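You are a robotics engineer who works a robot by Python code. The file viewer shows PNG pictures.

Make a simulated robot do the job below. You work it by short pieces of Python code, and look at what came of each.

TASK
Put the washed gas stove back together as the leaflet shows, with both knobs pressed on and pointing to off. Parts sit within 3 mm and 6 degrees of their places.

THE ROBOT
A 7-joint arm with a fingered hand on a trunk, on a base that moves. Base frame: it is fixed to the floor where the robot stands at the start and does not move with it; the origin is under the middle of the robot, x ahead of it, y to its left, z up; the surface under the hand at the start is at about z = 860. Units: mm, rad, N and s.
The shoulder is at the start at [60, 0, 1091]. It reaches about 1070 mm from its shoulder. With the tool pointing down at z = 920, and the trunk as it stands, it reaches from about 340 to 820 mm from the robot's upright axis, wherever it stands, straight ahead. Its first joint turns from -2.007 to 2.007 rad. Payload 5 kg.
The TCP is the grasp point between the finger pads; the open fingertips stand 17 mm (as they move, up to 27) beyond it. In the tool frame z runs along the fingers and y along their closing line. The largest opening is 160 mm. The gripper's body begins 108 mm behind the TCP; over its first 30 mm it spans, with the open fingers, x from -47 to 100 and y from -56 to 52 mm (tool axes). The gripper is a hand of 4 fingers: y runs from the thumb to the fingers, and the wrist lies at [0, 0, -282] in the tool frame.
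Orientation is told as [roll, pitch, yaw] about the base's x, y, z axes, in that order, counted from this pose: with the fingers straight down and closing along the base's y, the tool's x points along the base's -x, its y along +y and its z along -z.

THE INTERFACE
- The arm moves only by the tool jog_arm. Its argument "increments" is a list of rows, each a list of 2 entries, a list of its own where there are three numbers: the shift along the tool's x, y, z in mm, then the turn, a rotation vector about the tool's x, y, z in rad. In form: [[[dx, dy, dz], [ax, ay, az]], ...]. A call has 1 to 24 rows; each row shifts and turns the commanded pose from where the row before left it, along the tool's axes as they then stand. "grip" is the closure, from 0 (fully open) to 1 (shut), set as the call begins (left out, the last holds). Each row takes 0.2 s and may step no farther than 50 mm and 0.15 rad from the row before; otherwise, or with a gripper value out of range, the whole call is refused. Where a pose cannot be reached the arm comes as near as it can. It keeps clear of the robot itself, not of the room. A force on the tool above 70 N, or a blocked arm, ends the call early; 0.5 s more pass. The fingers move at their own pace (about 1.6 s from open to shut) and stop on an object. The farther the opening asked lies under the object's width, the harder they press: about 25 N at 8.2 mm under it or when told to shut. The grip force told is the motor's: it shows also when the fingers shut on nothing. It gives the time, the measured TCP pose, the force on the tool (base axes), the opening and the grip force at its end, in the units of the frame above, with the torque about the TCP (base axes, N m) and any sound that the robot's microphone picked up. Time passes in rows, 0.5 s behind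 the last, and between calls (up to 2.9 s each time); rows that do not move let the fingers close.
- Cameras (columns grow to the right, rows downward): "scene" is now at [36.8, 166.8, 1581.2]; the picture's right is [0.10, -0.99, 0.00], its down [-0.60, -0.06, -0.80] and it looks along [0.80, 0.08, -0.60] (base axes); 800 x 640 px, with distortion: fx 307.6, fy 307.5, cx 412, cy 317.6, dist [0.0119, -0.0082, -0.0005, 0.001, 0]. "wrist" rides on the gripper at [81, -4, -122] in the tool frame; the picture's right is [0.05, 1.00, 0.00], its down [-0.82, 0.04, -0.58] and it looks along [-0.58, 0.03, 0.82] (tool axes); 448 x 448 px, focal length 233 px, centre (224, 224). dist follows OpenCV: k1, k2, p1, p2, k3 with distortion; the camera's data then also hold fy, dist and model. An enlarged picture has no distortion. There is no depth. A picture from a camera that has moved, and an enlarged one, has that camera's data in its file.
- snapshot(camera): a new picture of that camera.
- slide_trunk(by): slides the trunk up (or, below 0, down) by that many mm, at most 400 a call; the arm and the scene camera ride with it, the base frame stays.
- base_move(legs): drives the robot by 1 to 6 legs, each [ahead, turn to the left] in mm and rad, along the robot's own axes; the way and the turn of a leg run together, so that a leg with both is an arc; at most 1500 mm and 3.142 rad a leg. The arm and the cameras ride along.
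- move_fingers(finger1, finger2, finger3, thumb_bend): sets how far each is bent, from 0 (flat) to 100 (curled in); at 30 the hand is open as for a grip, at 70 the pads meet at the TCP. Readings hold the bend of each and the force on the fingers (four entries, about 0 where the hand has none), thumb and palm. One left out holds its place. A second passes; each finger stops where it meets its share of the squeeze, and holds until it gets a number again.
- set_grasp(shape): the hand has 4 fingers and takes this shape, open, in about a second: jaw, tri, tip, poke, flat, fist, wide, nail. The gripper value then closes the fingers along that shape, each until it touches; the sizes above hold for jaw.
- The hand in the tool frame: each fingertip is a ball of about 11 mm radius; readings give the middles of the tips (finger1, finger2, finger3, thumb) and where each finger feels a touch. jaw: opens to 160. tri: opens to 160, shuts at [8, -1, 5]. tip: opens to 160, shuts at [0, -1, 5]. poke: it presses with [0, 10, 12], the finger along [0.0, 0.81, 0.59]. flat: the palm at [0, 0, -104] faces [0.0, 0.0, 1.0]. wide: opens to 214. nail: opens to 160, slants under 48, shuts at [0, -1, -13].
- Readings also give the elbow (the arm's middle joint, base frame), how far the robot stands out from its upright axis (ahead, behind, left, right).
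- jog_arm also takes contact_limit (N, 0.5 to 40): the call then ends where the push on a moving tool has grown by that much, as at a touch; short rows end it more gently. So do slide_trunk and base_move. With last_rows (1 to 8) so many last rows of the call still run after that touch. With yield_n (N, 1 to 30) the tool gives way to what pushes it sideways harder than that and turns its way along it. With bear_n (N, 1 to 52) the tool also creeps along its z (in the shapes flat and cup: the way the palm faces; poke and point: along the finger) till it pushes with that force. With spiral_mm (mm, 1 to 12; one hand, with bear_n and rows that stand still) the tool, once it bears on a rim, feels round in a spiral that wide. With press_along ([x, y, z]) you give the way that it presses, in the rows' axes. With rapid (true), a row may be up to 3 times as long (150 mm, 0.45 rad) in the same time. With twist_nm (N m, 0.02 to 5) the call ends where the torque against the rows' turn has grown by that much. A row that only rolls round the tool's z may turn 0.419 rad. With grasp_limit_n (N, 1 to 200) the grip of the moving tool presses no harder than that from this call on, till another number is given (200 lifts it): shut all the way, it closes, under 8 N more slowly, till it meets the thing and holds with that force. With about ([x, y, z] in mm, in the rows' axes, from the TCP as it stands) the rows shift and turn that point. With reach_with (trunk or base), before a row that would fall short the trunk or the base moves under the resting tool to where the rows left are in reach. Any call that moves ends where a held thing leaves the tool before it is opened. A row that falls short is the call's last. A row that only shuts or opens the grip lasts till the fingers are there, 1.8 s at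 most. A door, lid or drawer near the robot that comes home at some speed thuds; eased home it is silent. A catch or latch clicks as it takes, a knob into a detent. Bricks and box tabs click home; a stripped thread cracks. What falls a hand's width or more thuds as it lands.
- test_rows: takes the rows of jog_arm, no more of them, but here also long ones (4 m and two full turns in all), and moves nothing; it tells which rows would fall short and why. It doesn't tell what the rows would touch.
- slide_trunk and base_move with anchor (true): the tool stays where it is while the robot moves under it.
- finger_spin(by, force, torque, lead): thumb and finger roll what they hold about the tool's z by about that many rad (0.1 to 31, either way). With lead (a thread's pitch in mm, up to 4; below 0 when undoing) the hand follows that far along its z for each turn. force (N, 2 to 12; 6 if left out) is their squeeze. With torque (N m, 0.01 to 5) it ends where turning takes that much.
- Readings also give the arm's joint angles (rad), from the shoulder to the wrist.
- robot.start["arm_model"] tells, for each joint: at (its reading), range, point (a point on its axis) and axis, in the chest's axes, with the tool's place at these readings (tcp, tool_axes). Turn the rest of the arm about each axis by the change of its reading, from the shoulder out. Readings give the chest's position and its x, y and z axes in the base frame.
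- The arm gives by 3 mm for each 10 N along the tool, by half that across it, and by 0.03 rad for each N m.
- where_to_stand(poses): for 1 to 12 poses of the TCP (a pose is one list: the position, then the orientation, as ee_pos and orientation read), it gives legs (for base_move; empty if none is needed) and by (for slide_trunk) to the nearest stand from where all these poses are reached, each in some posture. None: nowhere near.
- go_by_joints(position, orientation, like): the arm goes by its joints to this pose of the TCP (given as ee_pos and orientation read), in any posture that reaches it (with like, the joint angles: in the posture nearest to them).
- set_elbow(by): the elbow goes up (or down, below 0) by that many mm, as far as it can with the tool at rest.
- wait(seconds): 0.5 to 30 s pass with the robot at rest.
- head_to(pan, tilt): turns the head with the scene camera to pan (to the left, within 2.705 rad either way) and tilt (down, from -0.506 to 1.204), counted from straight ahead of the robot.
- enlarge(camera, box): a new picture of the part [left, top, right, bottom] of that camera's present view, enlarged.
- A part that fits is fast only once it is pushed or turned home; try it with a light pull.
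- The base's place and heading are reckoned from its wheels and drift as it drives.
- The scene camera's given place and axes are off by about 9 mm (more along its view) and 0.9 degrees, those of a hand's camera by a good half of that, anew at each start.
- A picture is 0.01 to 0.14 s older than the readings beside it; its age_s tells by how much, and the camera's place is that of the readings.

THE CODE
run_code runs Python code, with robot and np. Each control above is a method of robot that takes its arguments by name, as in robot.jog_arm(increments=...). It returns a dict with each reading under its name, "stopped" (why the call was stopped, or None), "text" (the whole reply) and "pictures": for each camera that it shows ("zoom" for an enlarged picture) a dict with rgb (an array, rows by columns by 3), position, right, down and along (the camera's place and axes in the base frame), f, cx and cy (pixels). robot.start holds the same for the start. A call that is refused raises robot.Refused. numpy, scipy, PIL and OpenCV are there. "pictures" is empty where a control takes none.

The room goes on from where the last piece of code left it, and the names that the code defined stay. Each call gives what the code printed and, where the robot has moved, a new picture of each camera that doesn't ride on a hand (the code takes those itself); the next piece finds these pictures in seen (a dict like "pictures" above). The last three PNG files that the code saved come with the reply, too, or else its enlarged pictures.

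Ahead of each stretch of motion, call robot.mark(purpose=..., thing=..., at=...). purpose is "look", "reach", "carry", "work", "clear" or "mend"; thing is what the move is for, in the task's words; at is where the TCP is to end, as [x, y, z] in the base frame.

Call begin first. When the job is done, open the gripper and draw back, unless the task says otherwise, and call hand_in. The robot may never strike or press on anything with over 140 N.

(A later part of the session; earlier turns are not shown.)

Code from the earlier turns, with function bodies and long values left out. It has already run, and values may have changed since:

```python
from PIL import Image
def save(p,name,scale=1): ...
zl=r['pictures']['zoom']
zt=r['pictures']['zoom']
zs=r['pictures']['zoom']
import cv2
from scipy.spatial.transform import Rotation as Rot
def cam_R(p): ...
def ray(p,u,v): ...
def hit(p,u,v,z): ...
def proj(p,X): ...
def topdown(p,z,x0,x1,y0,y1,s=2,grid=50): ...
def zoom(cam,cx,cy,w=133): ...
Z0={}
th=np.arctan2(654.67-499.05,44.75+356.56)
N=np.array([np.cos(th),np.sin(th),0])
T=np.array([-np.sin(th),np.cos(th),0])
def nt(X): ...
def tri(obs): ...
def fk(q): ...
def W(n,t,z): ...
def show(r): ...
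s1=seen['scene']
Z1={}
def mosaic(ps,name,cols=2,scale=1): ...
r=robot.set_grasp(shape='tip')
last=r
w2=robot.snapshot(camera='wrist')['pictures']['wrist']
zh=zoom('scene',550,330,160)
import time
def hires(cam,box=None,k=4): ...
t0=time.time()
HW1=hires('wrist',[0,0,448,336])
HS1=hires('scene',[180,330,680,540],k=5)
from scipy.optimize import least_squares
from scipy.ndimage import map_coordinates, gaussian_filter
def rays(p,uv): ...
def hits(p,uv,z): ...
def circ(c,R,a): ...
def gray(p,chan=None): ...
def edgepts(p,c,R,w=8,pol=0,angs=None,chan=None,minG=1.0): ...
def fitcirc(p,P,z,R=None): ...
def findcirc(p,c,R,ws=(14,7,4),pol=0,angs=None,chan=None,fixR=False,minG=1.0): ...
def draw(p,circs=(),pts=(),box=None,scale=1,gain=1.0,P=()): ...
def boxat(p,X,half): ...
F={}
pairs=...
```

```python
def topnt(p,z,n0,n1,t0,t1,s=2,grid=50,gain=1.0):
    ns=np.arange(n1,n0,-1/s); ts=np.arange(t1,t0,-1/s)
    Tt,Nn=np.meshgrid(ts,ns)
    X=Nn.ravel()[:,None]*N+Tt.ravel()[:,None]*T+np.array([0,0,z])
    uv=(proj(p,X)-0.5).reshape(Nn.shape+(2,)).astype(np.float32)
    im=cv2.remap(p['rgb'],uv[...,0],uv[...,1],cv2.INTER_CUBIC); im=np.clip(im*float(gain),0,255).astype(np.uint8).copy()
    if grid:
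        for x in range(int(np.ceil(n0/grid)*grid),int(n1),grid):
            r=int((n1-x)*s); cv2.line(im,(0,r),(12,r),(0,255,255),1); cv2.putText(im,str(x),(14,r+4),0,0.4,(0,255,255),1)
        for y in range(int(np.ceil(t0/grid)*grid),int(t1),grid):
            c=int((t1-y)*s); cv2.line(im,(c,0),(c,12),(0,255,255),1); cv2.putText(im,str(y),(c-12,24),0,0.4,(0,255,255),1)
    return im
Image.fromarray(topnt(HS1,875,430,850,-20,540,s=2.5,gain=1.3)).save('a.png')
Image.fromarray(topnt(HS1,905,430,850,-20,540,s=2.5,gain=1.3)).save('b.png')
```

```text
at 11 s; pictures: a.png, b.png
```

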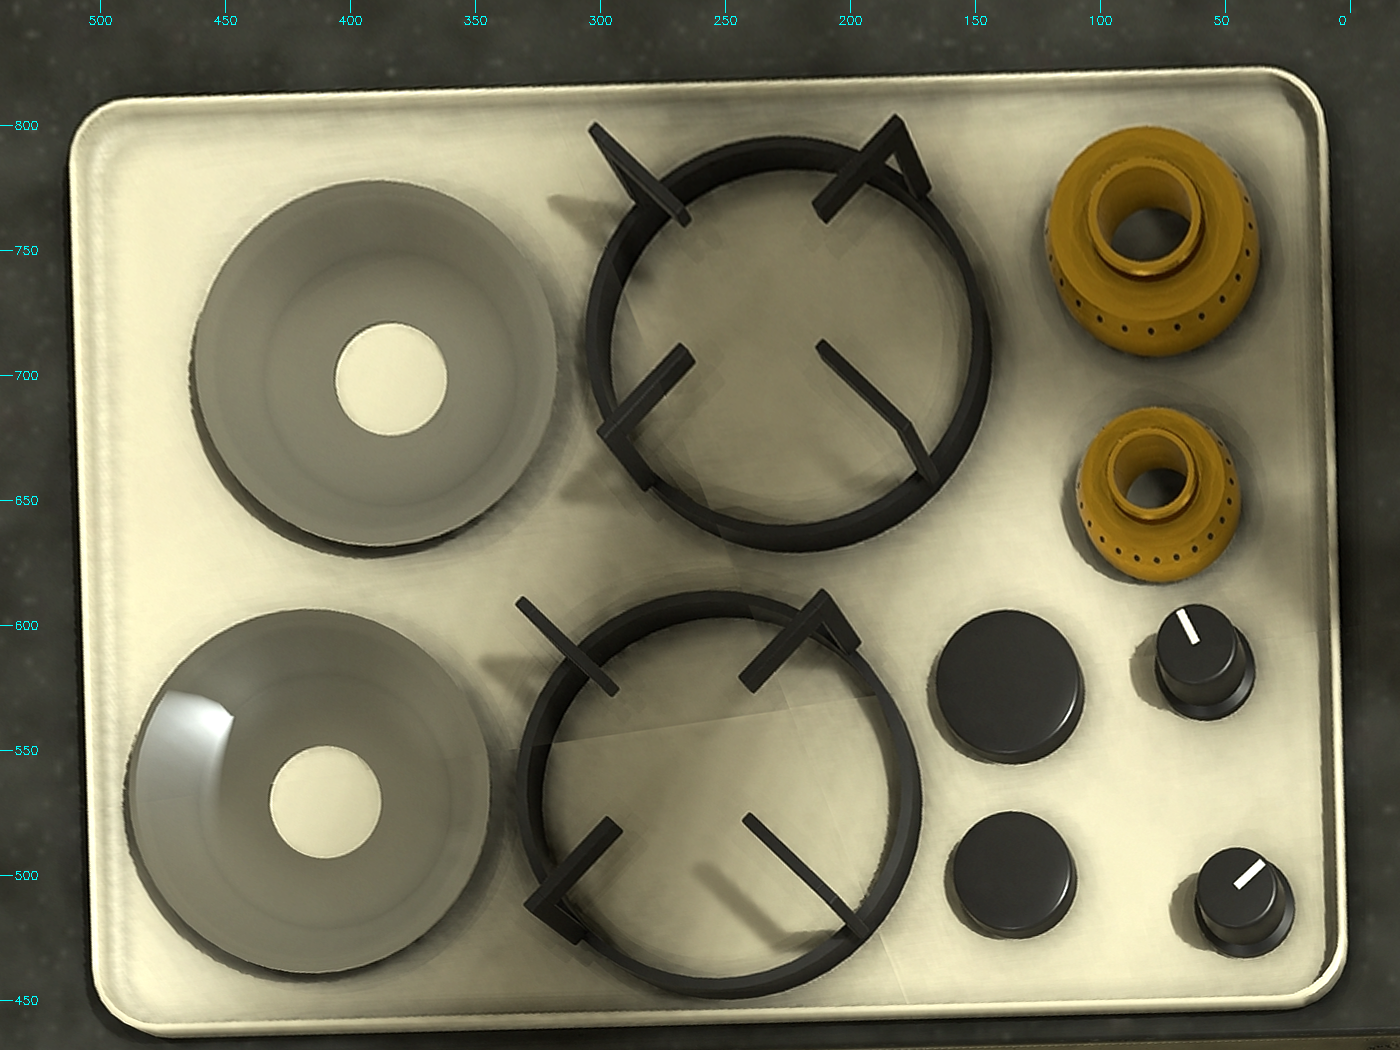

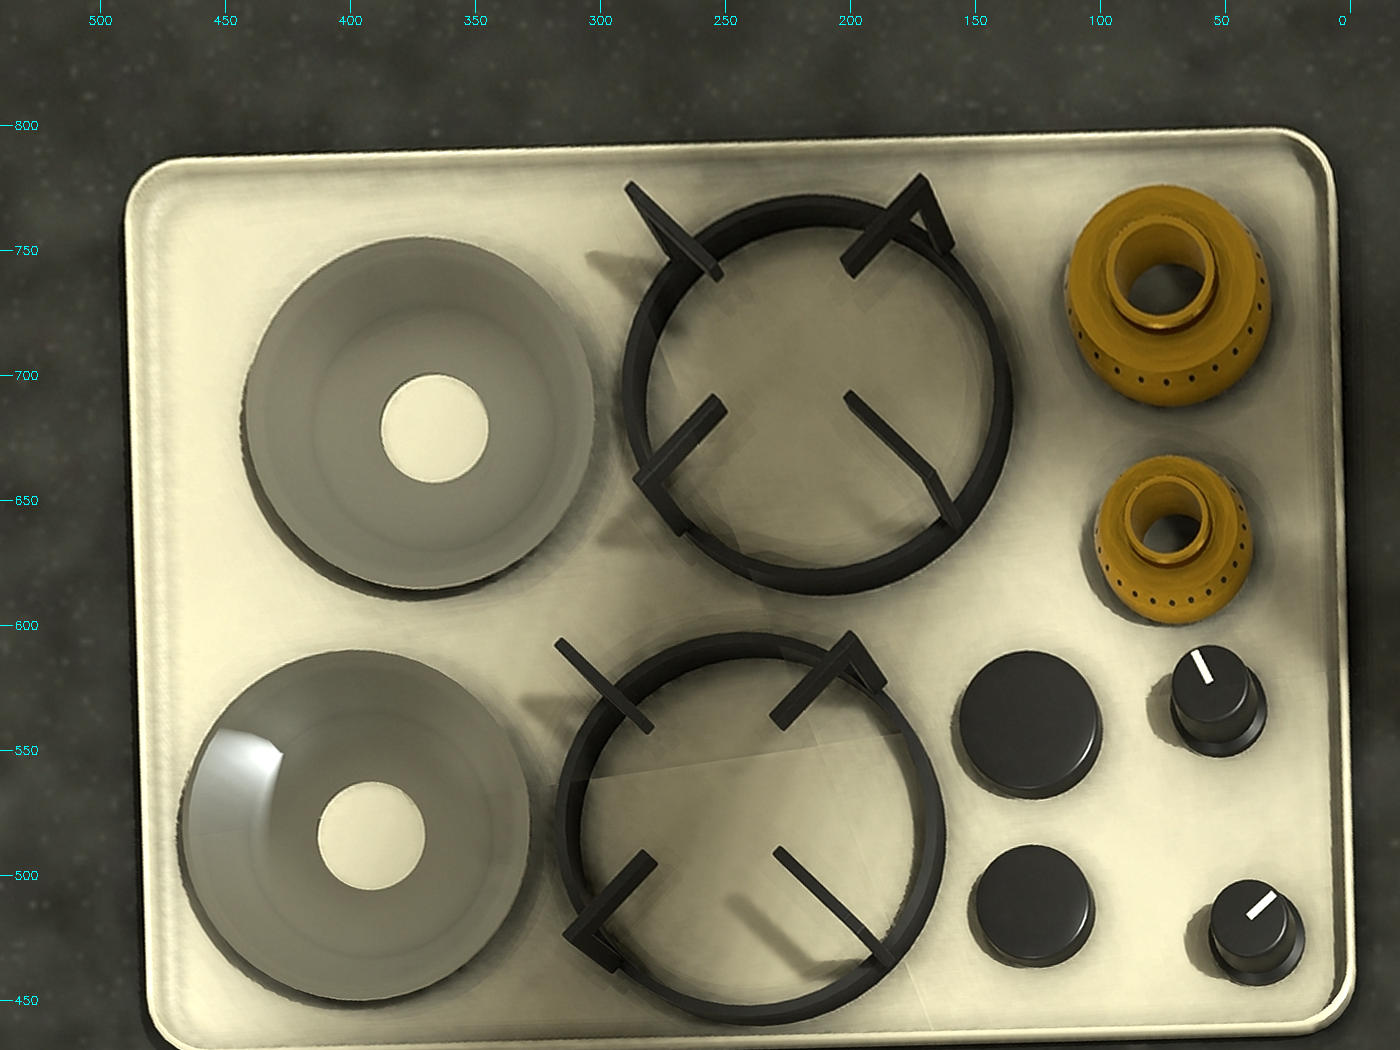

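```python
from scipy.spatial import cKDTree
R0=np.diag([-1.,1,-1])
def Rof(o): return Rot.from_euler('xyz',o).as_matrix()@R0
def oof(R): return Rot.from_matrix(R@R0.T).as_euler('xyz')
def Rtool(az,tilt,flip=True,roll=0.):
    a=np.radians(az)+th; al=np.radians(tilt); e=np.array([np.cos(a),np.sin(a),0]); k=np.array([0,0,1.])
    z=np.sin(al)*e-np.cos(al)*k; x=(np.cos(al)*e+np.sin(al)*k)*(1 if flip else -1); y=np.cross(z,x)
    return np.c_[x,y,z]@Rot.from_rotvec([np.radians(roll),0,0]).as_matrix()
ZT=864.
def rev(c,prof,step=2.5):
    out=[]
    for r_,h in prof:
        a=np.linspace(0,2*np.pi,max(6,int(2*np.pi*r_/step)),endpoint=False); out.append(np.c_[c[0]+r_*np.cos(a),c[1]+r_*np.sin(a),np.full(len(a),h)])
    return np.vstack(out)
def grate_pts(c,a0):
    P=[rev(c,[(74,10),(81,10),(81,5),(74,5)])]
    for k in range(4):
        a=np.radians(a0+90*k); e=np.array([np.cos(a),np.sin(a)])
        for r_,h in [(r_,42) for r_ in range(36,88,2)]+[(87,h) for h in range(6,42,2)]+[(76,h) for h in range(6,42,2)]:
            for s_ in (-2.5,2.5): P.append([[*(np.array(c)+r_*e+s_*np.array([-e[1],e[0]])),h]])
    return np.vstack(P)
def tray_pts():
    c=np.array([629.3,256.5]); a=np.radians(1.55); u=np.array([np.cos(a),np.sin(a)]); v=np.array([-u[1],u[0]]); P=[]
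    for ins,h in ((0,11),(4,11),(6,6),(9,1)):
        hn,ht,r_=188-ins,251-ins,24-ins
        for s_ in np.arange(-hn+r_,hn-r_,2.5): P+= [[*(c+s_*u+sg*ht*v),h] for sg in (1,-1)]
        for s_ in np.arange(-ht+r_,ht-r_,2.5): P+= [[*(c+s_*v+sg*hn*u),h] for sg in (1,-1)]
        for s1_ in (1,-1):
            for s2 in (1,-1):
                for b in np.linspace(0,np.pi/2,14): P.append([*(c+s1_*(hn-r_+r_*np.cos(b))*u+s2*(ht-r_+r_*np.sin(b))*v),h])
    return np.array(P)
plate_prof=[(r_,1+max(0,(r_-50)*10/22.6)) for r_ in np.linspace(23,72.6,20)]
def cylprof(R,h): return [(r_,h) for r_ in np.arange(2,R,3)]+[(R,z) for z in np.linspace(2,h,8)]
OB=dict(tray=tray_pts(),p1=rev((705,389.5),plate_prof),p2=rev((534,416),plate_prof),g1=grate_pts((715,226),45),g2=grate_pts((533,253),45),
  hb=rev((754,79),cylprof(42,22)+cylprof(22,30)),hs=rev((652,76),cylprof(33,22)+cylprof(18,30)),cb=rev((577,137),cylprof(29.5,10)),cs=rev((501,135),cylprof(24.5,10)),
  k1=rev((587,59),cylprof(16.5,27)+cylprof(20,5)),k2=rev((490,43),cylprof(16.5,27)+cylprof(20,5)))
def tipz(y): return -95+np.sqrt(max(0,110**2-(abs(y)-50)**2))
def hand_spheres(open_):
    yf=open_/2+10.5; yt=-(open_/2+12.5); S=[]
    def finger(tip,base,name):
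        tip=np.array(tip,float); base=np.array(base,float); d=base-tip; d/=np.linalg.norm(d)
        sgn=np.sign(base[1]); nrm=np.array([0,sgn*abs(d[2]),sgn*d[1]*1.0]); 
        for s_,r_,o_ in ((0,11.5,0),(10,12,3),(22,14,7),(38,14,9),(55,14,10),(75,14,8)): S.append((name,tip+d*s_+nrm*o_,r_))
    finger([0,yf,tipz(yf)-1],[0,50,-95],'f2'); finger([0,yt,tipz(yt+2)-3],[0,-52,-97],'th')
    finger([29.2,120.5,-10],[30,50,-95],'f1'); finger([-29.2,120.5,-10],[-30,50,-95],'f3')
    return S
SH=np.array([272.,-168,1199.5])
def grasp_pose(c_nt,zc,az,tilt,flip,width,roll=0):
    R=Rtool(az,tilt,flip,roll); S=hand_spheres(width); mid=(S[0][1]+S[6][1])/2
    return W(c_nt[0],c_nt[1],zc)-R@mid,R
def clearance(name,c_nt,az,tilt,flip,width,open_,gone=(),h=12,roll=0):
    P=np.vstack([v for k,v in OB.items() if k!=name and k not in gone]); lab=np.concatenate([[k]*len(v) for k,v in OB.items() if k!=name and k not in gone])
    key=(name,tuple(gone))
    if key not in TREES: TREES[key]=cKDTree(P)
    p,R=grasp_pose(c_nt,ZT+h,az,tilt,flip,width,roll); best=(99,'','')
    for o_ in (open_,width):
        for nm,c,r_ in hand_spheres(o_):
            X=nt(p+R@c)-[0,0,ZT]; d,i=TREES[key].query(X)
            if d-r_<best[0]: best=(round(d-r_,1),nm,lab[i])
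    wrist=p-282*R[:,2]
    return best,round(np.linalg.norm(wrist-SH))
TREES={}
for name,c,gone in (('p2',(534,416),()),('p1',(705,389.5),('p2',)),('p1',(705,389.5),())):
    print(name,gone)
    for flip in (True,False):
        for az in range(-20,150,10):
            b,d=clearance(name,c,az,18,flip,145,160,gone)
            if d<775 and b[0]>0: print('  ',flip,az,b,d)
```

```text
p2 ()
   True 60 (3.7, 'th', np.str_('tray')) 665
   True 130 (10.8, 'th', np.str_('tray')) 725
   True 140 (5.2, 'f2', np.str_('tray')) 740
   False 50 (6.9, 'f1', np.str_('tray')) 668
   False 60 (3.4, 'f2', np.str_('tray')) 665
p1 ('p2',)
   True 90 (2.0, 'f2', np.str_('tray')) 757
   True 100 (2.8, 'f2', np.str_('tray')) 769
   False 40 (12.5, 'th', np.str_('g1')) 737
   False 50 (21.5, 'f3', np.str_('tray')) 735
   False 60 (15.1, 'th', np.str_('tray')) 736
   False 70 (8.9, 'th', np.str_('tray')) 740
   False 80 (4.5, 'th', np.str_('tray')) 747
   False 90 (2.5, 'th', np.str_('tray')) 756
   False 100 (2.3, 'f1', np.str_('g2')) 767
p1 ()
   True 90 (0.9, 'th', np.str_('p2')) 757
   True 100 (2.8, 'f2', np.str_('tray')) 769
   False 40 (0.9, 'f1', np.str_('p2')) 737
   False 50 (1.0, 'f1', np.str_('p2')) 735
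   False 60 (6.2, 'f1', np.str_('p2')) 736
   False 70 (1.2, 'f2', np.str_('p2')) 740
   False 100 (2.3, 'f1', np.str_('g2')) 767
at 11 s; pictures: none, as the robot has not moved
```

```python
def scan(name,c,gone,width,open_,h=12,tilt=18,minc=2,rng=range(-60,150,10)):
    print(name,'gone',gone)
    for flip in (True,False):
        o=[]
        for az in rng:
            b,d=clearance(name,c,az,tilt,flip,width,open_,gone,h)
            if d<770 and b[0]>minc: o.append(f'{az}:{b[0]}({b[1]}-{b[2]})')
        print('  ',flip,' '.join(o))
g=('p1','p2')
scan('hb',(754,79),g,84,100,13); scan('hs',(652,76),g,66,82,13)
scan('hb',(754,79),g+('hs',),84,100,13); scan('hs',(652,76),g+('hb',),66,82,13)
g+=('hb','hs')
scan('cb',(577,137),g,59,72); scan('cs',(501,135),g,49,62); scan('cb',(577,137),g+('cs',),59,72); scan('cs',(501,135),g+('cb',),49,62)
g+=('cb','cs')
scan('g1',(715,226),g,162,176); scan('g2',(533,253),g,162,176);scan('g1',(715,226),g+('g2',),162,176); scan('g2',(533,253),g+('g1',),162,176)
```

```text
hb gone ('p1', 'p2')
   True -50:5.1(th-tray) -40:3.4(f3-tray) 40:5.9(f2-tray) 50:5.8(f2-tray) 130:4.0(f2-tray) 140:8.3(th-tray)
   False -50:3.8(f2-tray) -40:6.2(f1-tray) -30:3.0(th-tray) 130:4.6(th-tray) 140:7.6(f2-tray)
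hs gone ('p1', 'p2')
   True -40:3.0(f2-k1) -30:7.9(f2-tray) -20:4.6(f2-tray) -10:2.3(f2-tray) 20:4.0(f2-tray) 30:7.0(f2-tray) 40:5.6(th-cb) 50:3.7(th-cb) 60:5.1(th-cb) 70:2.5(f2-hb) 140:6.4(f3-g1)
   False -20:5.6(th-tray) 20:4.6(th-tray) 50:3.3(f2-cb) 60:4.6(f2-cb) 70:2.5(f2-k1) 140:8.3(f2-k1)
hb gone ('p1', 'p2', 'hs')
   True -50:5.1(th-tray) -40:3.4(f3-tray) 40:5.9(f2-tray) 50:5.8(f2-tray) 130:4.0(f2-tray) 140:8.3(th-tray)
   False -50:3.8(f2-tray) -40:6.2(f1-tray) -30:3.0(th-tray) 130:4.6(th-tray) 140:7.6(f2-tray)
hs gone ('p1', 'p2', 'hb')
   True -40:3.0(f2-k1) -30:7.9(f2-tray) -20:4.6(f2-tray) -10:2.3(f2-tray) 20:4.0(f2-tray) 30:7.0(f2-tray) 40:5.6(th-cb) 50:3.7(th-cb) 60:5.1(th-cb) 70:2.7(th-k1) 140:6.4(f3-g1)
   False -20:5.6(th-tray) 20:4.6(th-tray) 50:3.3(f2-cb) 60:4.6(f2-cb) 70:2.5(f2-k1) 140:8.3(f2-k1)
cb gone ('p1', 'p2', 'hb', 'hs')
   True -60:2.9(f3-tray) -50:4.0(f1-k2) 120:5.5(th-cs)
   False -60:2.3(f3-g1) 140:4.0(f3-k2)
cs gone ('p1', 'p2', 'hb', 'hs')
   True 40:3.5(f1-k1) 50:4.4(f3-k1)
   False 40:7.8(f2-g2) 50:6.4(f2-tray) 60:2.6(f2-tray) 120:2.1(f2-tray)
cb gone ('p1', 'p2', 'hb', 'hs', 'cs')
   True -60:2.9(f3-tray) -50:4.0(f1-k2) 70:7.6(th-g2) 80:15.6(th-g2) 90:21.2(f1-g1) 100:4.0(f1-g1) 120:8.4(f3-g1)
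   False -60:2.3(f3-g1) 80:2.2(f1-tray) 90:3.2(f1-tray) 100:7.5(f1-tray) 140:4.0(f3-k2)
cs gone ('p1', 'p2', 'hb', 'hs', 'cb')
   True 40:3.5(f1-k1) 50:4.4(f3-k1)
   False 40:7.8(f2-g2) 50:6.4(f2-tray) 60:2.6(f2-tray) 120:2.1(f2-tray)
g1 gone ('p1', 'p2', 'hb', 'hs', 'cb', 'cs')
   True -40:14.5(f3-g2) -30:31.5(f3-g2) -20:46.7(f3-g2) -10:60.4(f3-g2) 0:70.3(f1-tray) 10:51.7(f1-tray) 20:34.2(f1-tray) 30:20.5(f1-tray) 40:13.3(f1-tray) 50:12.5(f2-tray) 60:2.5(f3-tray) 130:2.1(f3-tray)
   False -50:9.7(f2-tray) -40:12.7(f3-tray) -30:17.4(f3-tray) -20:29.4(f3-tray) -10:46.0(f3-tray) 0:61.0(f1-g2) 10:45.3(f1-g2) 20:29.7(f1-g2) 30:15.7(f1-g2) 60:3.5(f1-g2) 130:9.4(th-tray) 140:19.5(th-tray)
g2 gone ('p1', 'p2', 'hb', 'hs', 'cb', 'cs')
   True -40:3.0(f3-tray) -20:2.8(f3-tray) -10:19.6(f3-tray) 0:38.2(f3-tray) 10:51.5(f1-k1) 20:40.6(th-tray) 30:25.7(th-tray) 40:12.9(f1-g1) 140:11.4(th-tray)
   False -40:9.7(th-tray) -30:21.6(th-tray) -20:35.8(th-tray) -10:51.7(th-tray) 0:44.0(f1-tray) 10:25.0(f1-tray) 20:8.0(f1-tray) 140:10.1(f2-tray)
g1 gone ('p1', 'p2', 'hb', 'hs', 'cb', 'cs', 'g2')
   True -50:10.9(th-tray) -40:21.2(th-tray) -30:34.2(th-tray) -20:49.2(th-tray) -10:61.4(f3-k1) 0:70.3(f1-tray) 10:51.7(f1-tray) 20:34.2(f1-tray) 30:20.5(f1-tray) 40:13.3(f1-tray) 50:12.5(f2-tray) 60:2.5(f3-tray) 130:2.1(f3-tray)
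   False -50:9.7(f2-tray) -40:12.7(f3-tray) -30:17.4(f3-tray) -20:29.4(f3-tray) -10:46.0(f3-tray) 0:64.3(f3-tray) 10:70.2(th-tray) 20:54.1(th-tray) 30:38.7(th-tray) 40:25.0(th-tray) 50:13.9(th-tray) 60:4.4(th-tray) 130:9.4(th-tray) 140:19.5(th-tray)
g2 gone ('p1', 'p2', 'hb', 'hs', 'cb', 'cs', 'g1')
   True -40:3.0(f3-tray) -20:2.8(f3-tray) -10:19.6(f3-tray) 0:38.2(f3-tray) 10:51.5(f1-k1) 20:40.6(th-tray) 30:25.7(th-tray) 40:13.3(th-tray) 140:11.4(th-tray)
   False -40:9.7(th-tray) -30:21.6(th-tray) -20:35.8(th-tray) -10:51.7(th-tray) 0:44.0(f1-tray) 10:25.0(f1-tray) 20:8.0(f1-tray) 140:10.1(f2-tray)
at 11 s; pictures: none, as the robot has not moved
```

```python
from scipy.spatial.transform import Slerp
from scipy.interpolate import PchipInterpolator, CubicSpline
LOG=[]
def pose(r=None):
    r=r or last; return np.array(r['ee_pos'],float),Rof(r['orientation'])
def plan(wps,vmax=42,wmax=0.12,start=None,blend=40,nmin=2,ease=True):
    """wps: list of (p,R); rounded corners, eased speed; returns list of poses"""
    p0,Rr=start or pose(); P=[p0]+[np.array(w[0],float) for w in wps]; Rs=Rot.from_matrix([Rr]+[w[1] for w in wps])
    L=[max(np.linalg.norm(P[i+1]-P[i]),(Rs[i].inv()*Rs[i+1]).magnitude()*vmax/wmax,1e-6) for i in range(len(P)-1)]
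    S=np.r_[0,np.cumsum(L)]; sl=Slerp(S,Rs); P=np.array(P)
    def lin(s): return np.array([np.interp(s,S,P[:,k]) for k in range(3)])
    def at(s):
        for i in range(1,len(S)-1):
            b=min(blend,L[i-1]/2,L[i]/2)
            if abs(s-S[i])<b:
                u=(s-S[i]+b)/(2*b); p=(1-u)**2*lin(S[i]-b)+2*u*(1-u)*P[i]+u*u*lin(S[i]+b)
                ra=Slerp([0,1],sl([S[i]-b,S[i]]))(u); rb=Slerp([0,1],sl([S[i],S[i]+b]))(u)
                return p,Slerp([0,1],Rot.concatenate([ra,rb]))(u).as_matrix()
        return lin(s),sl(s).as_matrix()
    n=nmin
    while True:
        w=np.ones(n)
        if ease:
            for k,f_ in enumerate((0.35,0.7)):
                if k<n: w[k]=min(w[k],f_); w[-1-k]=min(w[-1-k],f_)
        if S[-1]*w.max()/w.sum()<=vmax: break
        n+=1
    return [at(min(s,S[-1])) for s in S[-1]*np.cumsum(w)/w.sum()]
def torows(poses,start=None):
    p,R=start or pose(); rows=[]
    for q,Q in poses:
        rows.append([[float(v) for v in R.T@(q-p)],[float(v) for v in Rot.from_matrix(R.T@Q).as_rotvec()]]); p,R=q,Q
    return rows
def brief(r,target=None):
    p,R=pose(r); s=f"t={r['clock']} stop={r['stopped']} nt={nt(p)} F={np.array(r['ft_force'])} T={np.array(r['wrist_torque'])} w={r['gripper_width']} gf={r['grip_force']} ff={r['finger forces']}"
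    if target is not None: s+=f" err={nt(p-target[0])} rot={np.degrees(Rot.from_matrix(R@target[1].T).as_rotvec())}"
    print(s); print('   q',r['joint angles'],'elbow',nt(r['elbow']),'chest z',r['chest position'][2],'tips',r['fingertips'])
    known=('clock','ee_pos','orientation','ft_force','wrist_torque','gripper_width','grip_force','shape','bend','finger forces','fingertips','joint angles','elbow','trunk travel','robot x','stands out','chest','head pan')
    for l in r['text'].split('\n'):
        if l.strip() and not l.startswith(known): print('   >>',l)
def jog(rows,target=None,quiet=False,**kw):
    global last
    r=robot.jog_arm(increments=rows,**kw); last=r; LOG.append({k:v for k,v in r.items() if k!='pictures'})
    if not quiet: brief(r,target)
    return r
def go(wps,vmax=42,wmax=0.12,blend=40,nmin=2,ease=True,hold=0,**kw):
    ps=plan(wps,vmax,wmax,blend=blend,nmin=nmin,ease=ease); rows=torows(ps)+[[[0,0,0],[0,0,0]]]*hold
    assert len(rows)<=24,len(rows)
    return jog(rows,wps[-1],**kw)
def test(wps,start=None,vmax=42,wmax=0.12):
    p=[pose()] ; rows=torows(wps); r=robot.test_rows(increments=rows); print(r['text'])
def mark(purpose,thing,p): robot.mark(purpose=purpose,thing=thing,at=[float(round(v,1)) for v in p])
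gp,gR=grasp_pose((534,416),ZT+12,50,18,False,145)
pre=gp+[0,0,110]
mid=(W(600,70,1190),Rtool(27,9,False))
test([mid,(pre,gR),(gp,gR),(pre,gR),(W(850,100,1050),Rtool(20,18,False)),(W(950,-220,940),Rtool(0,18,False)),(W(950,-220,1040),Rtool(0,18,False)),(W(960,-510,940),Rtool(-18,18,False))])
mark('reach','near drip plate',gp)
r=go([mid])
HW2=hires('wrist',[0,0,448,336]); HW2['ee']=pose(); save(HW2,'a.png',0.8)
```

```text
every row is in reach
fingertips at the last pose, as now bent (base frame): [[1042.0, -10.0, 939.0], [1077.0, -38.0, 933.0], [1099.0, -7.0, 958.0], [1086.0, -221.0, 935.0]]
t=13.4 stop=None nt=[ 600.81   69.05 1189.  ] F=[ 0.5 -0.3 -0.6] T=[-0.03  0.01  0.02] w=159.8 gf=0.1 ff=[0.0, 0.0, 0.0, 0.0, 0.0, 0.0] err=[ 0.81 -0.95 -1.  ] rot=[-0.3   0.19 -0.25]
   q [-0.368, 0.162, 0.314, 1.791, -0.443, 1.239, -1.623] elbow [ 276.94 -203.82 1572.  ] chest z 1199.5 tips [[30.4, 121.8, -12.3], [0.4, 89.6, 6.0], [-29.6, 122.1, -12.1], [-0.1, -93.0, 3.6]]
   >> joints allow a turn about the tool's z of: [4.712, -1.396]
at 13 s; pictures: scene, a.png
```

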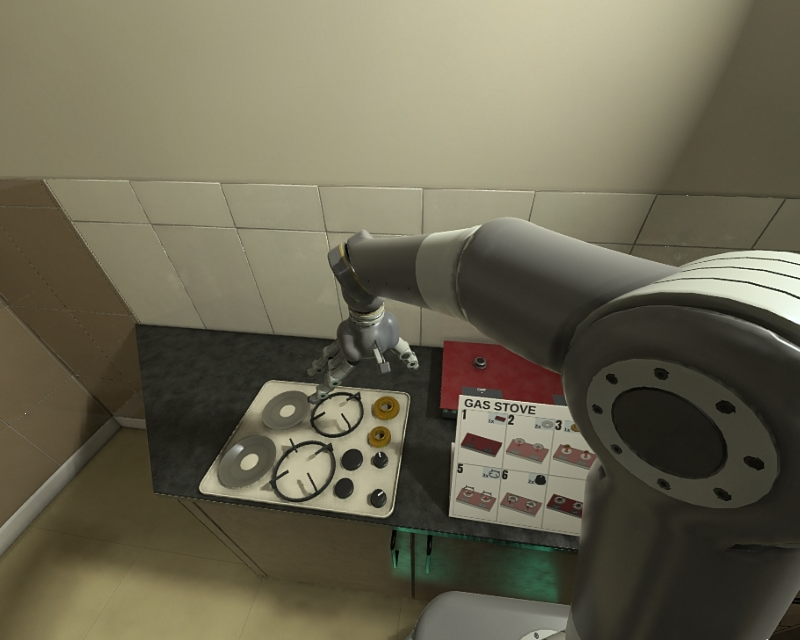

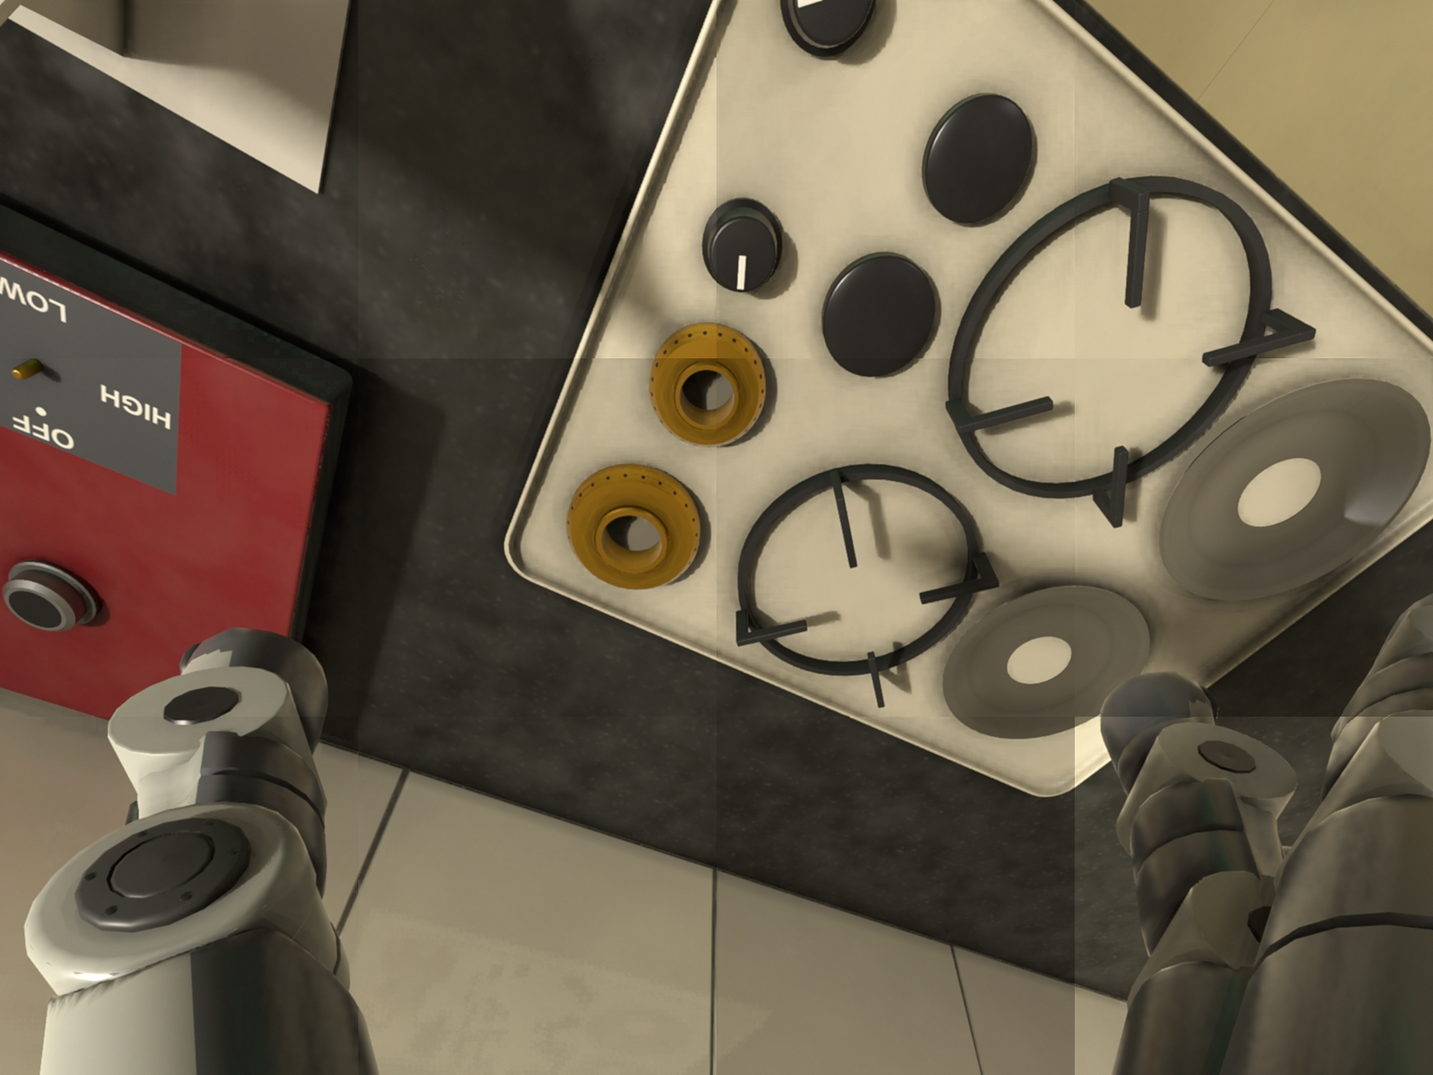

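```python
def corner(p,u,v,win=6,chan=None):
    g=gray(p,chan); c=np.array([[[u-.5,v-.5]]],np.float32)
    cv2.cornerSubPix(g,c,(win,win),(-1,-1),(3,50,0.01)); return c[0,0]+.5
def blob(p,u,v,r=10):
    g=gray(p); 
    for _ in range(3):
        x0,y0=int(u-r),int(v-r); s=g[y0:y0+2*r+1,x0:x0+2*r+1]; lo,hi=np.percentile(s,30),s.max(); m=np.clip((s-lo)/(hi-lo)-0.35,0,0.4)
        yy,xx=np.mgrid[:s.shape[0],:s.shape[1]]; u,v=x0+(m*xx).sum()/m.sum()+.5,y0+(m*yy).sum()/m.sum()+.5
    return np.array([u,v])
RG=[1,-1,0]
for k in Z0: Z0[k]['cam']='scene'; Z0[k]['stand']=0
for p in (zl,zs,zt): p['cam']='scene'; p['stand']=0
for k in Z1: Z1[k]['cam']='wrist' if k[0]=='w' else 'scene'
OBS=[]  # (name,pic,uv)
def addp(name,p,uv,kind='c',chan=None,win=6,r=10):
    q=corner(p,*uv,win=win,chan=chan) if kind=='c' else blob(p,*uv,r=r) if kind=='b' else np.array(uv,float)
    OBS.append((name,p,q))
a=lambda u,v:(u/.8,v/.8)
for n,uv,k in [('pLbl',(931,685),'c'),('pLbr',(747,675),'c'),('dotL',(842,656),'b'),('pRbl',(510,661),'c'),('pRbr',(319,650),'c'),('dotR',(410,631),'b'),('BL',(948,906),'c'),('FL',(1072,567),'c')]:
    addp(n,HW1,a(*uv),k,RG if k=='c' else None)
for n,uv,k in [('pLbl',(176,493),'c'),('dotL',(41,411),'b'),('FL',(331,403),'c')]: addp(n,HW2,a(*uv),k,RG if k=='c' else None)
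for n,uv,k in [('pLbl',(266,391),'c'),('pLbr',(499,411),'c'),('dotL',(384,428),'b'),('BL',(157,118),'c'),('FL',(135,521),'c')]: addp(n,Z1['sl'],uv,k,RG if k=='c' else None)
for n,uv,k in [('pRbl',(296,409),'c'),('pRbr',(542,431),'c'),('dotR',(429,448),'b')]: addp(n,Z1['sr'],uv,k,RG if k=='c' else None)
addp('pLbl',Z0['stem'],(183,375),'c',RG,10); addp('dotL',Z0['stem'],(411,374),'b',r=16)
addp('BL',zs,(34,164),'c',RG); 
addp('ptr1',HW2,a(741,273),'b',r=30); addp('ptr1',Z1['k'],(490,183),'b',r=24); addp('ptr1',Z0['b'],(451,455),'b',r=24); addp('ptr1',HW1,a(1416,306),'m')
addp('ptr2',Z1['k'],(494,416),'b',r=26); addp('ptr2',zt,(707,336),'b',r=16)
addp('leafback',HW2,a(318,192),'c'); addp('leafback',zl,(26,387),'c'); addp('leafback',HS1,(729*2,281*2),'c')
def crops(obs,half=20,sc=4,cols=8):
    ims=[]
    for n,p,q in obs:
        x0,y0=int(q[0]-half),int(q[1]-half); pad=cv2.copyMakeBorder(p['rgb'],half,half,half,half,0)
        im=cv2.resize(pad[y0+half:y0+3*half,x0+half:x0+3*half],None,fx=sc,fy=sc,interpolation=cv2.INTER_CUBIC); im=np.clip(im*1.5,0,255).astype(np.uint8)
        cv2.drawMarker(im,(int((q[0]-x0)*sc),int((q[1]-y0)*sc)),(0,255,0),0,14,1); cv2.putText(im,n,(2,12),0,0.45,(0,255,255),1); ims.append(im)
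    return ims
mosaic(crops(OBS),'a.png',8)
COBS=[]
def addc(name,p,uv,z,R,**kw):
    f=findcirc(p,hit(p,*uv,z),R,**kw); COBS.append((name,p,f['P'])); print(name,p['cam'],nt(f['c']),round(f['R'],2),round(f['rms'],2),f['n']); return f
for n,p,uv in [('p1h',HW2,a(1038,660)),('p2h',HW2,a(1279,492)),('p1h',Z1['p1'],(411,329)),('p2h',Z1['p2'],(417,327)),('p2h',Z0['p2'],(416,323)),('p1h',zt,(254,231))]:
    addc(n,p,uv,865,22.6,pol=-1)
for n,p,uv,R_ in [('tL',HW2,a(33,606),14),('tL',HW1,a(818,817),14),('tL',Z1['sl'],(376,234),14),('tL',Z0['stem'],(254,71),14),('tR',HW1,a(431,794),11),('tR',Z1['sr'],(374,246),11),('tR',zs,(618,134),11)]:
    addc(n,p,uv,945,R_,ws=(6,4,3),pol=1)
ims=[]
for n,p,P in COBS:
    c=P.mean(0); h=max(np.ptp(P,axis=0))*0.7; im=draw(p,P=[P],box=[c[0]-h,c[1]-h,c[0]+h,c[1]+h],scale=120/h,gain=1.5); ims.append(im)
mosaic(ims,'b.png',5)
```

```text
p1h wrist [704.84 403.39 865.  ] 22.81 0.14 90
p2h wrist [533.74 430.26 865.  ] 22.71 0.15 90
p1h scene [704.94 389.51 865.  ] 22.56 0.15 90
p2h scene [533.97 416.32 865.  ] 22.57 0.14 90
p2h scene [538.64 413.41 865.  ] 22.54 0.13 90
p1h scene [709.48 384.45 865.  ] 22.53 0.21 90
tL wrist [ 934.62 -200.26  945.  ] 13.03 0.01 90
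tL wrist [ 935.15 -197.08  945.  ] 13.05 0.01 82
tL scene [ 938.45 -211.16  945.  ] 13.16 0.02 87
tL scene [ 941.1  -222.04  945.  ] 13.28 0.07 90
tR wrist [ 941.2  -472.36  945.  ] 8.88 0.0 90
tR scene [ 946.59 -486.71  945.  ] 9.08 0.03 90
tR scene [ 947.4  -499.62  945.  ] 9.03 0.09 85
at 13 s; pictures: a.png, b.png
```

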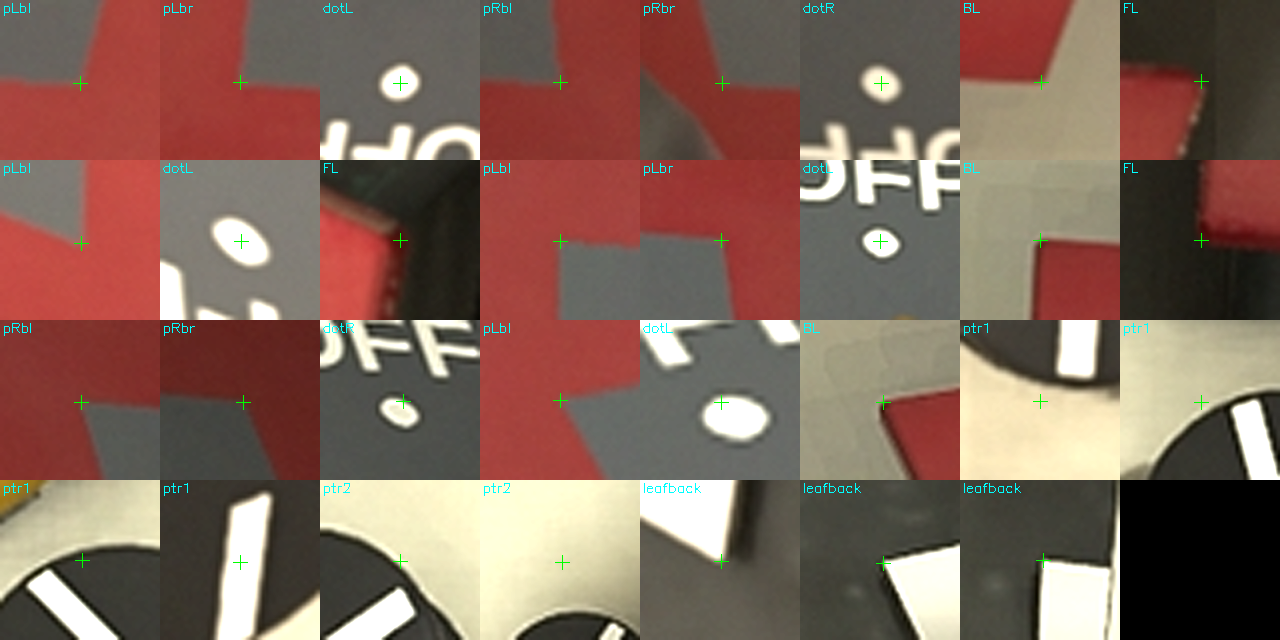

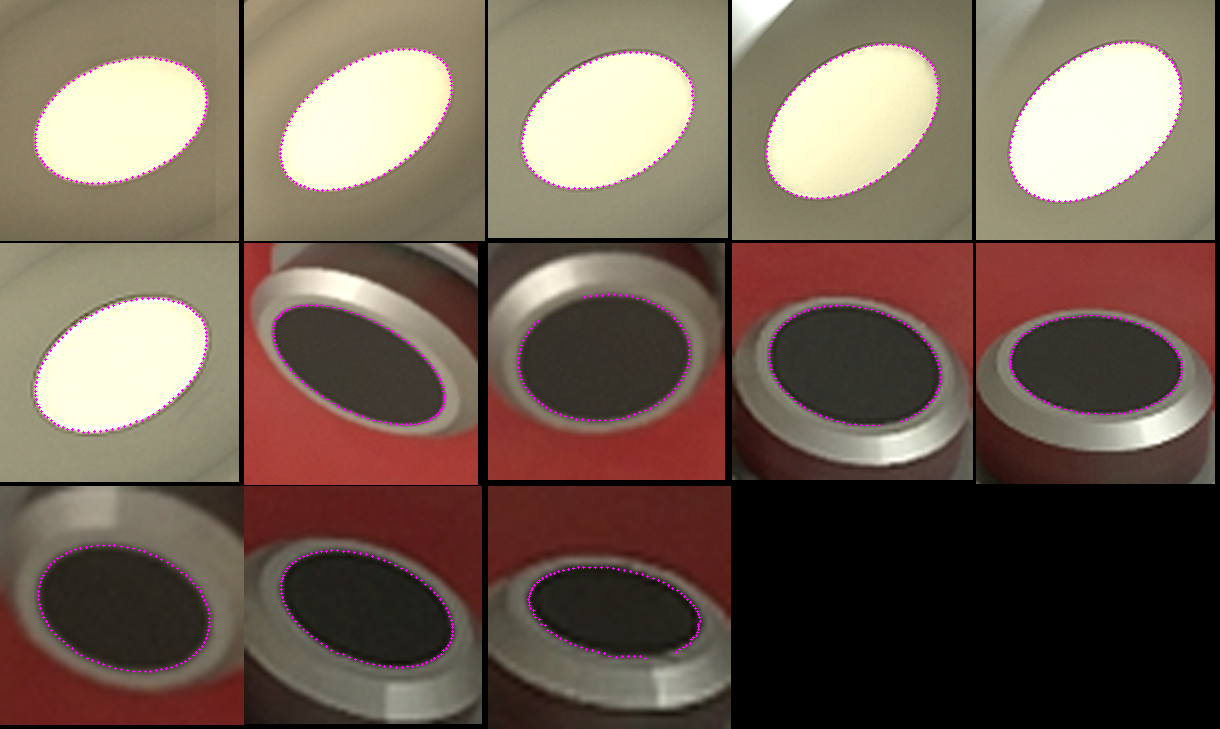

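```python
def blob(p,u,v,r=10,off=0.5):
    g=gray(p); x0,y0=max(0,int(u-r)),max(0,int(v-r)); s=g[y0:y0+2*r+1,x0:x0+2*r+1]
    hi=g[int(v)-1:int(v)+2,int(u)-1:int(u)+2].max(); lo=np.percentile(s,25)
    big=cv2.resize(s,None,fx=4,fy=4,interpolation=cv2.INTER_CUBIC); nl,lab=cv2.connectedComponents((big>lo+off*(hi-lo)).astype(np.uint8),connectivity=4)
    m=lab==lab[int((v-y0)*4),int((u-x0)*4)]; yy,xx=np.nonzero(m)
    blob.pts=np.c_[x0+(xx+.5)/4,y0+(yy+.5)/4]
    return blob.pts.mean(0)
OBS=[o for o in OBS if not o[0].startswith(('dot','ptr','FL'))]
addp('dotL',HW1,a(842,656),'b'); addp('dotR',HW1,a(410,631),'b'); addp('dotL',HW2,a(41,411),'b',r=14); addp('dotL',Z1['sl'],(384,428),'b'); addp('dotR',Z1['sr'],(429,448),'b'); addp('dotL',Z0['stem'],(411,374),'b',r=16)
addp('ptr1',HW2,a(741,273),'b',r=30); addp('ptr1',Z1['k'],(490,183),'b',r=24); addp('ptr1',Z0['b'],(451,455),'b',r=24); addp('ptr1',HW1,a(1416,306),'b',r=26)
addp('ptr2',Z1['k'],(494,416),'b',r=26); addp('ptr2',zt,(707,336),'b',r=16)
mosaic(crops(OBS),'a.png',8)
def cammod(p,x,dp=None):
    Rc=cam_R(p); o=np.array(p['position'],float); k=0 if p['cam']=='scene' else 6
    o=o+Rc.T@x[k:k+3]; Rc=Rot.from_rotvec(x[k+3:k+6]*1e-3).as_matrix()@Rc
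    if p.get('stand',1)==0:
        Rz=Rot.from_rotvec([0,0,x[14]*1e-3]).as_matrix(); o=Rz@o+[x[12],x[13],0]; Rc=Rc@Rz.T
    if dp is not None: o=o+dp[:3]; Rc=Rc@Rot.from_rotvec(dp[3:]*1e-3).as_matrix().T
    q={k_:v for k_,v in p.items() if k_ not in('position','right','down','along')}
    q.update(position=o,right=Rc[0],down=Rc[1],along=Rc[2]); return q
CAL=np.zeros(15); PT={}; CI={}
def C(p): return cammod(p,CAL)
SAMEZ=[['pLbl','pLbr','pRbl','pRbr','dotL','dotR','BL'],['tL','tR'],['p1h','p2h'],['ptr1','ptr2']]
ZPRI={'leafback':(862,8)}
def fastproj(o,Rc,p,X):
    c=(X-o)@Rc.T; return np.stack([p['cx']+p['f']*c[...,0]/c[...,2],p['cy']+p['f']*c[...,1]/c[...,2]],-1)
def BA(verbose=True,sp=0.3,sr=0.7):
    global CAL
    pn=sorted({o[0] for o in OBS}); cn=sorted({o[0] for o in COBS})
    key=lambda p:(p['cam'],)+tuple(np.round(np.array(p['position'])/1.0).astype(int))
    views=sorted({key(o[1]) for o in OBS+COBS}); vi={v:i for i,v in enumerate(views)}
    for n in pn:
        if n not in PT:
            ob=[(C(p),*q) for m,p,q in OBS if m==n]; PT[n]=tri(ob)[0] if len(ob)>1 else hit(*ob[0],900)
    for n in cn:
        if n not in CI:
            m,p,P=[o for o in COBS if o[0]==n][0]; c,R_,_=fitcirc(C(p),P,ZINIT.get(n,865)); CI[n]=np.r_[c,R_]
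    x0=np.r_[CAL,np.zeros(6*len(views)),np.concatenate([PT[n] for n in pn]),np.concatenate([CI[n] for n in cn])]
    i1=15+6*len(views); i2=i1+3*len(pn)
    sub=[P[np.linspace(0,len(P)-1,min(16,len(P))).astype(int)] for _,_,P in COBS]
    def res(x,split=False):
        dv=x[15:i1].reshape(-1,6); pts=dict(zip(pn,x[i1:i2].reshape(-1,3))); cs=dict(zip(cn,x[i2:].reshape(-1,4))); cache={}
        def cm(p):
            if id(p) not in cache:
                q=cammod(p,x,dv[vi[key(p)]]); cache[id(p)]=(q['position'],np.array([q['right'],q['down'],q['along']]))
            return cache[id(p)]
        r1=[(fastproj(*cm(p),p,pts[n])-q)/(0.4 if n[:3] in('dot','ptr') else 0.8) for n,p,q in OBS]; r2=[]
        for (n,p,_),P in zip(COBS,sub):
            o,Rc=cm(p); d=np.c_[(P[:,0]-p['cx'])/p['f'],(P[:,1]-p['cy'])/p['f'],np.ones(len(P))]@Rc; s=(cs[n][2]-o[2])/d[:,2]; X=o+d*s[:,None]
            e=np.linalg.norm(X[:,:2]-cs[n][:2],axis=1)-cs[n][3]; m=e.mean(); sig=np.mean(s)/p['f']
            r2.append(((e-m)/(1.0 if n[0]=='t' else 1.6)+m/3.)/sig)
        zz=lambda n: pts[n][2] if n in pts else cs[n][2]
        r3=[x[:3]/7,x[3:6]/11,x[6:9]/4,x[9:12]/7,x[12:14]/10,[x[14]/15],(dv[:,:3]/sp).ravel(),(dv[:,3:]/sr).ravel()]
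        for g_ in SAMEZ:
            g_=[n for n in g_ if n in pts or n in cs]; r3.append([(zz(n)-zz(g_[0]))/0.2 for n in g_[1:]])
        r3.append([(zz(n)-v[0])/v[1] for n,v in ZPRI.items() if n in pts or n in cs])
        if split: return r1,r2,r3
        return np.concatenate([np.ravel(r1)]+r2+[np.ravel(v) for v in r3])
    sol=least_squares(res,x0,loss='soft_l1',f_scale=2,x_scale=1.0,max_nfev=30); x=sol.x; CAL=x[:15].copy()
    cov=np.linalg.pinv(sol.jac.T@sol.jac); sd=np.sqrt(np.diag(cov))
    for i,n in enumerate(pn): PT[n]=x[i1+3*i:i1+3*i+3]
    for i,n in enumerate(cn): CI[n]=x[i2+4*i:i2+4*i+4]
    print('cost',round(sol.cost,1),'scene',CAL[:6],'+-',sd[:6]); print('wrist',CAL[6:12],'+-',sd[6:12],'stand0',CAL[12:])
    if verbose:
        r1,r2,_=res(x,True)
        for i,n in enumerate(pn): print(n,nt(PT[n]),'+-',sd[i1+3*i:i1+3*i+3],[round(float(np.linalg.norm(e)),1) for o,e in zip(OBS,r1) if o[0]==n])
        for i,n in enumerate(cn): print(n,nt(CI[n][:3]),round(CI[n][3],2),'+-',sd[i2+4*i:i2+4*i+3],[round(float(np.sqrt(np.mean(e**2))),1) for o,e in zip(COBS,r2) if o[0]==n])
        print('views',np.round(np.abs(x[15:i1].reshape(-1,6)).max(0),2))
ZINIT=dict(tL=945,tR=945)
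t0=time.time(); BA(); print(time.time()-t0)
```

```text
cost 37.7 scene [-2.78 -2.92 -3.08  1.64  3.63 -3.44] +- [2.22 3.57 2.93 1.95 3.56 2.55]
wrist [-0.92 -1.57 -9.59  1.73  4.57  2.47] +- [2.93 2.98 4.23 2.44 2.97 3.15] stand0 [-2.97 -3.74  8.09]
BL [1026.91  -76.15  941.16] +- [5.   5.27 4.87] [1.0, 0.5, 0.5]
dotL [ 801.59 -205.4   941.  ] +- [3.91 4.22 4.86] [0.3, 0.9, 1.0, 0.5]
dotR [ 808.26 -475.19  941.2 ] +- [3.98 4.28 4.87] [0.5, 0.6]
leafback [ 665.75 -123.98  870.91] +- [3.48 3.88 5.13] [1.1, 1.3, 1.2]
pLbl [ 817.78 -144.94  941.2 ] +- [4.01 4.34 4.86] [0.6, 0.2, 0.7, 0.6]
pLbr [ 820.83 -264.73  941.08] +- [3.99 4.26 4.87] [0.1, 0.3]
pRbl [ 825.6  -415.33  939.11] +- [4.29 4.3  5.23] [0.7, 1.6]
pRbr [ 827.47 -534.67  941.2 ] +- [4.1  4.42 4.87] [0.3, 0.3]
ptr1 [587.06  68.42 896.38] +- [3.2  3.95 4.96] [0.3, 0.3, 0.5, 0.3]
ptr2 [490.18  44.26 896.35] +- [2.81 3.58 4.97] [0.3, 0.8]
p1h [700.75 395.35 871.49] 22.63 +- [4.08 5.46 4.99] [0.2, 0.2, 0.4]
p2h [530.26 422.12 871.47] 22.57 +- [3.55 5.03 4.98] [0.3, 0.3, 0.2]
tL [ 921.14 -202.43  960.75] 12.9 +- [4.41 4.65 4.85] [0.2, 0.2, 0.1, 0.3]
tR [ 927.88 -472.28  960.8 ] 8.8 +- [4.42 4.68 4.87] [0.2, 0.3, 0.3]
views [0.25 0.12 0.14 0.39 0.47 0.34]
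9.854623794555664
at 13 s; pictures: a.png
```

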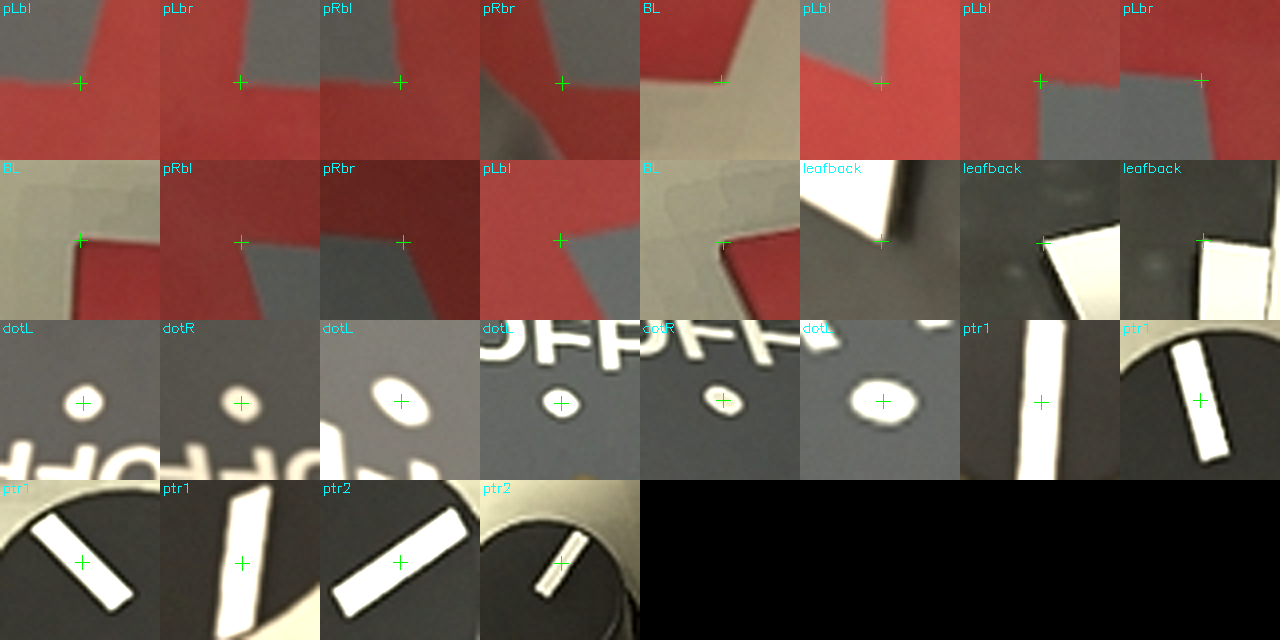

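```python
ZT=870.
gp,gR=grasp_pose((530.3,422.1),ZT+12,50,18,False,145)
mark('reach','near drip plate',gp)
r=go([(gp+[0,0,130],gR),(gp+[0,0,55],gR)],blend=70)
HW3=hires('wrist',[0,0,448,336]); HW3['ee']=pose(); save(HW3,'a.png',0.8)
print(HW3['position'], last['pictures'].keys())
```

```text
t=16.7 stop=None nt=[525.9  423.51 945.6 ] F=[ 1.2 -0.2 -0.5] T=[-0.01 -0.01  0.  ] w=159.8 gf=0.0 ff=[0.0, 0.0, 0.1, 0.0, 0.0, 0.0] err=[-2.06  2.65  1.05] rot=[ 0.23 -0.19  0.1 ]
   q [-0.908, 0.923, 0.332, 1.293, -0.752, 0.813, -1.175] elbow [ 377.12   20.76 1401.  ] chest z 1199.5 tips [[30.4, 121.8, -12.3], [0.4, 89.6, 6.0], [-29.6, 122.1, -12.1], [-0.1, -93.0, 3.6]]
   >> joints allow a turn about the tool's z of: [5.236, -1.92]
[ 304.9  475.6 1036. ] dict_keys([])
at 17 s; pictures: scene, a.png
```

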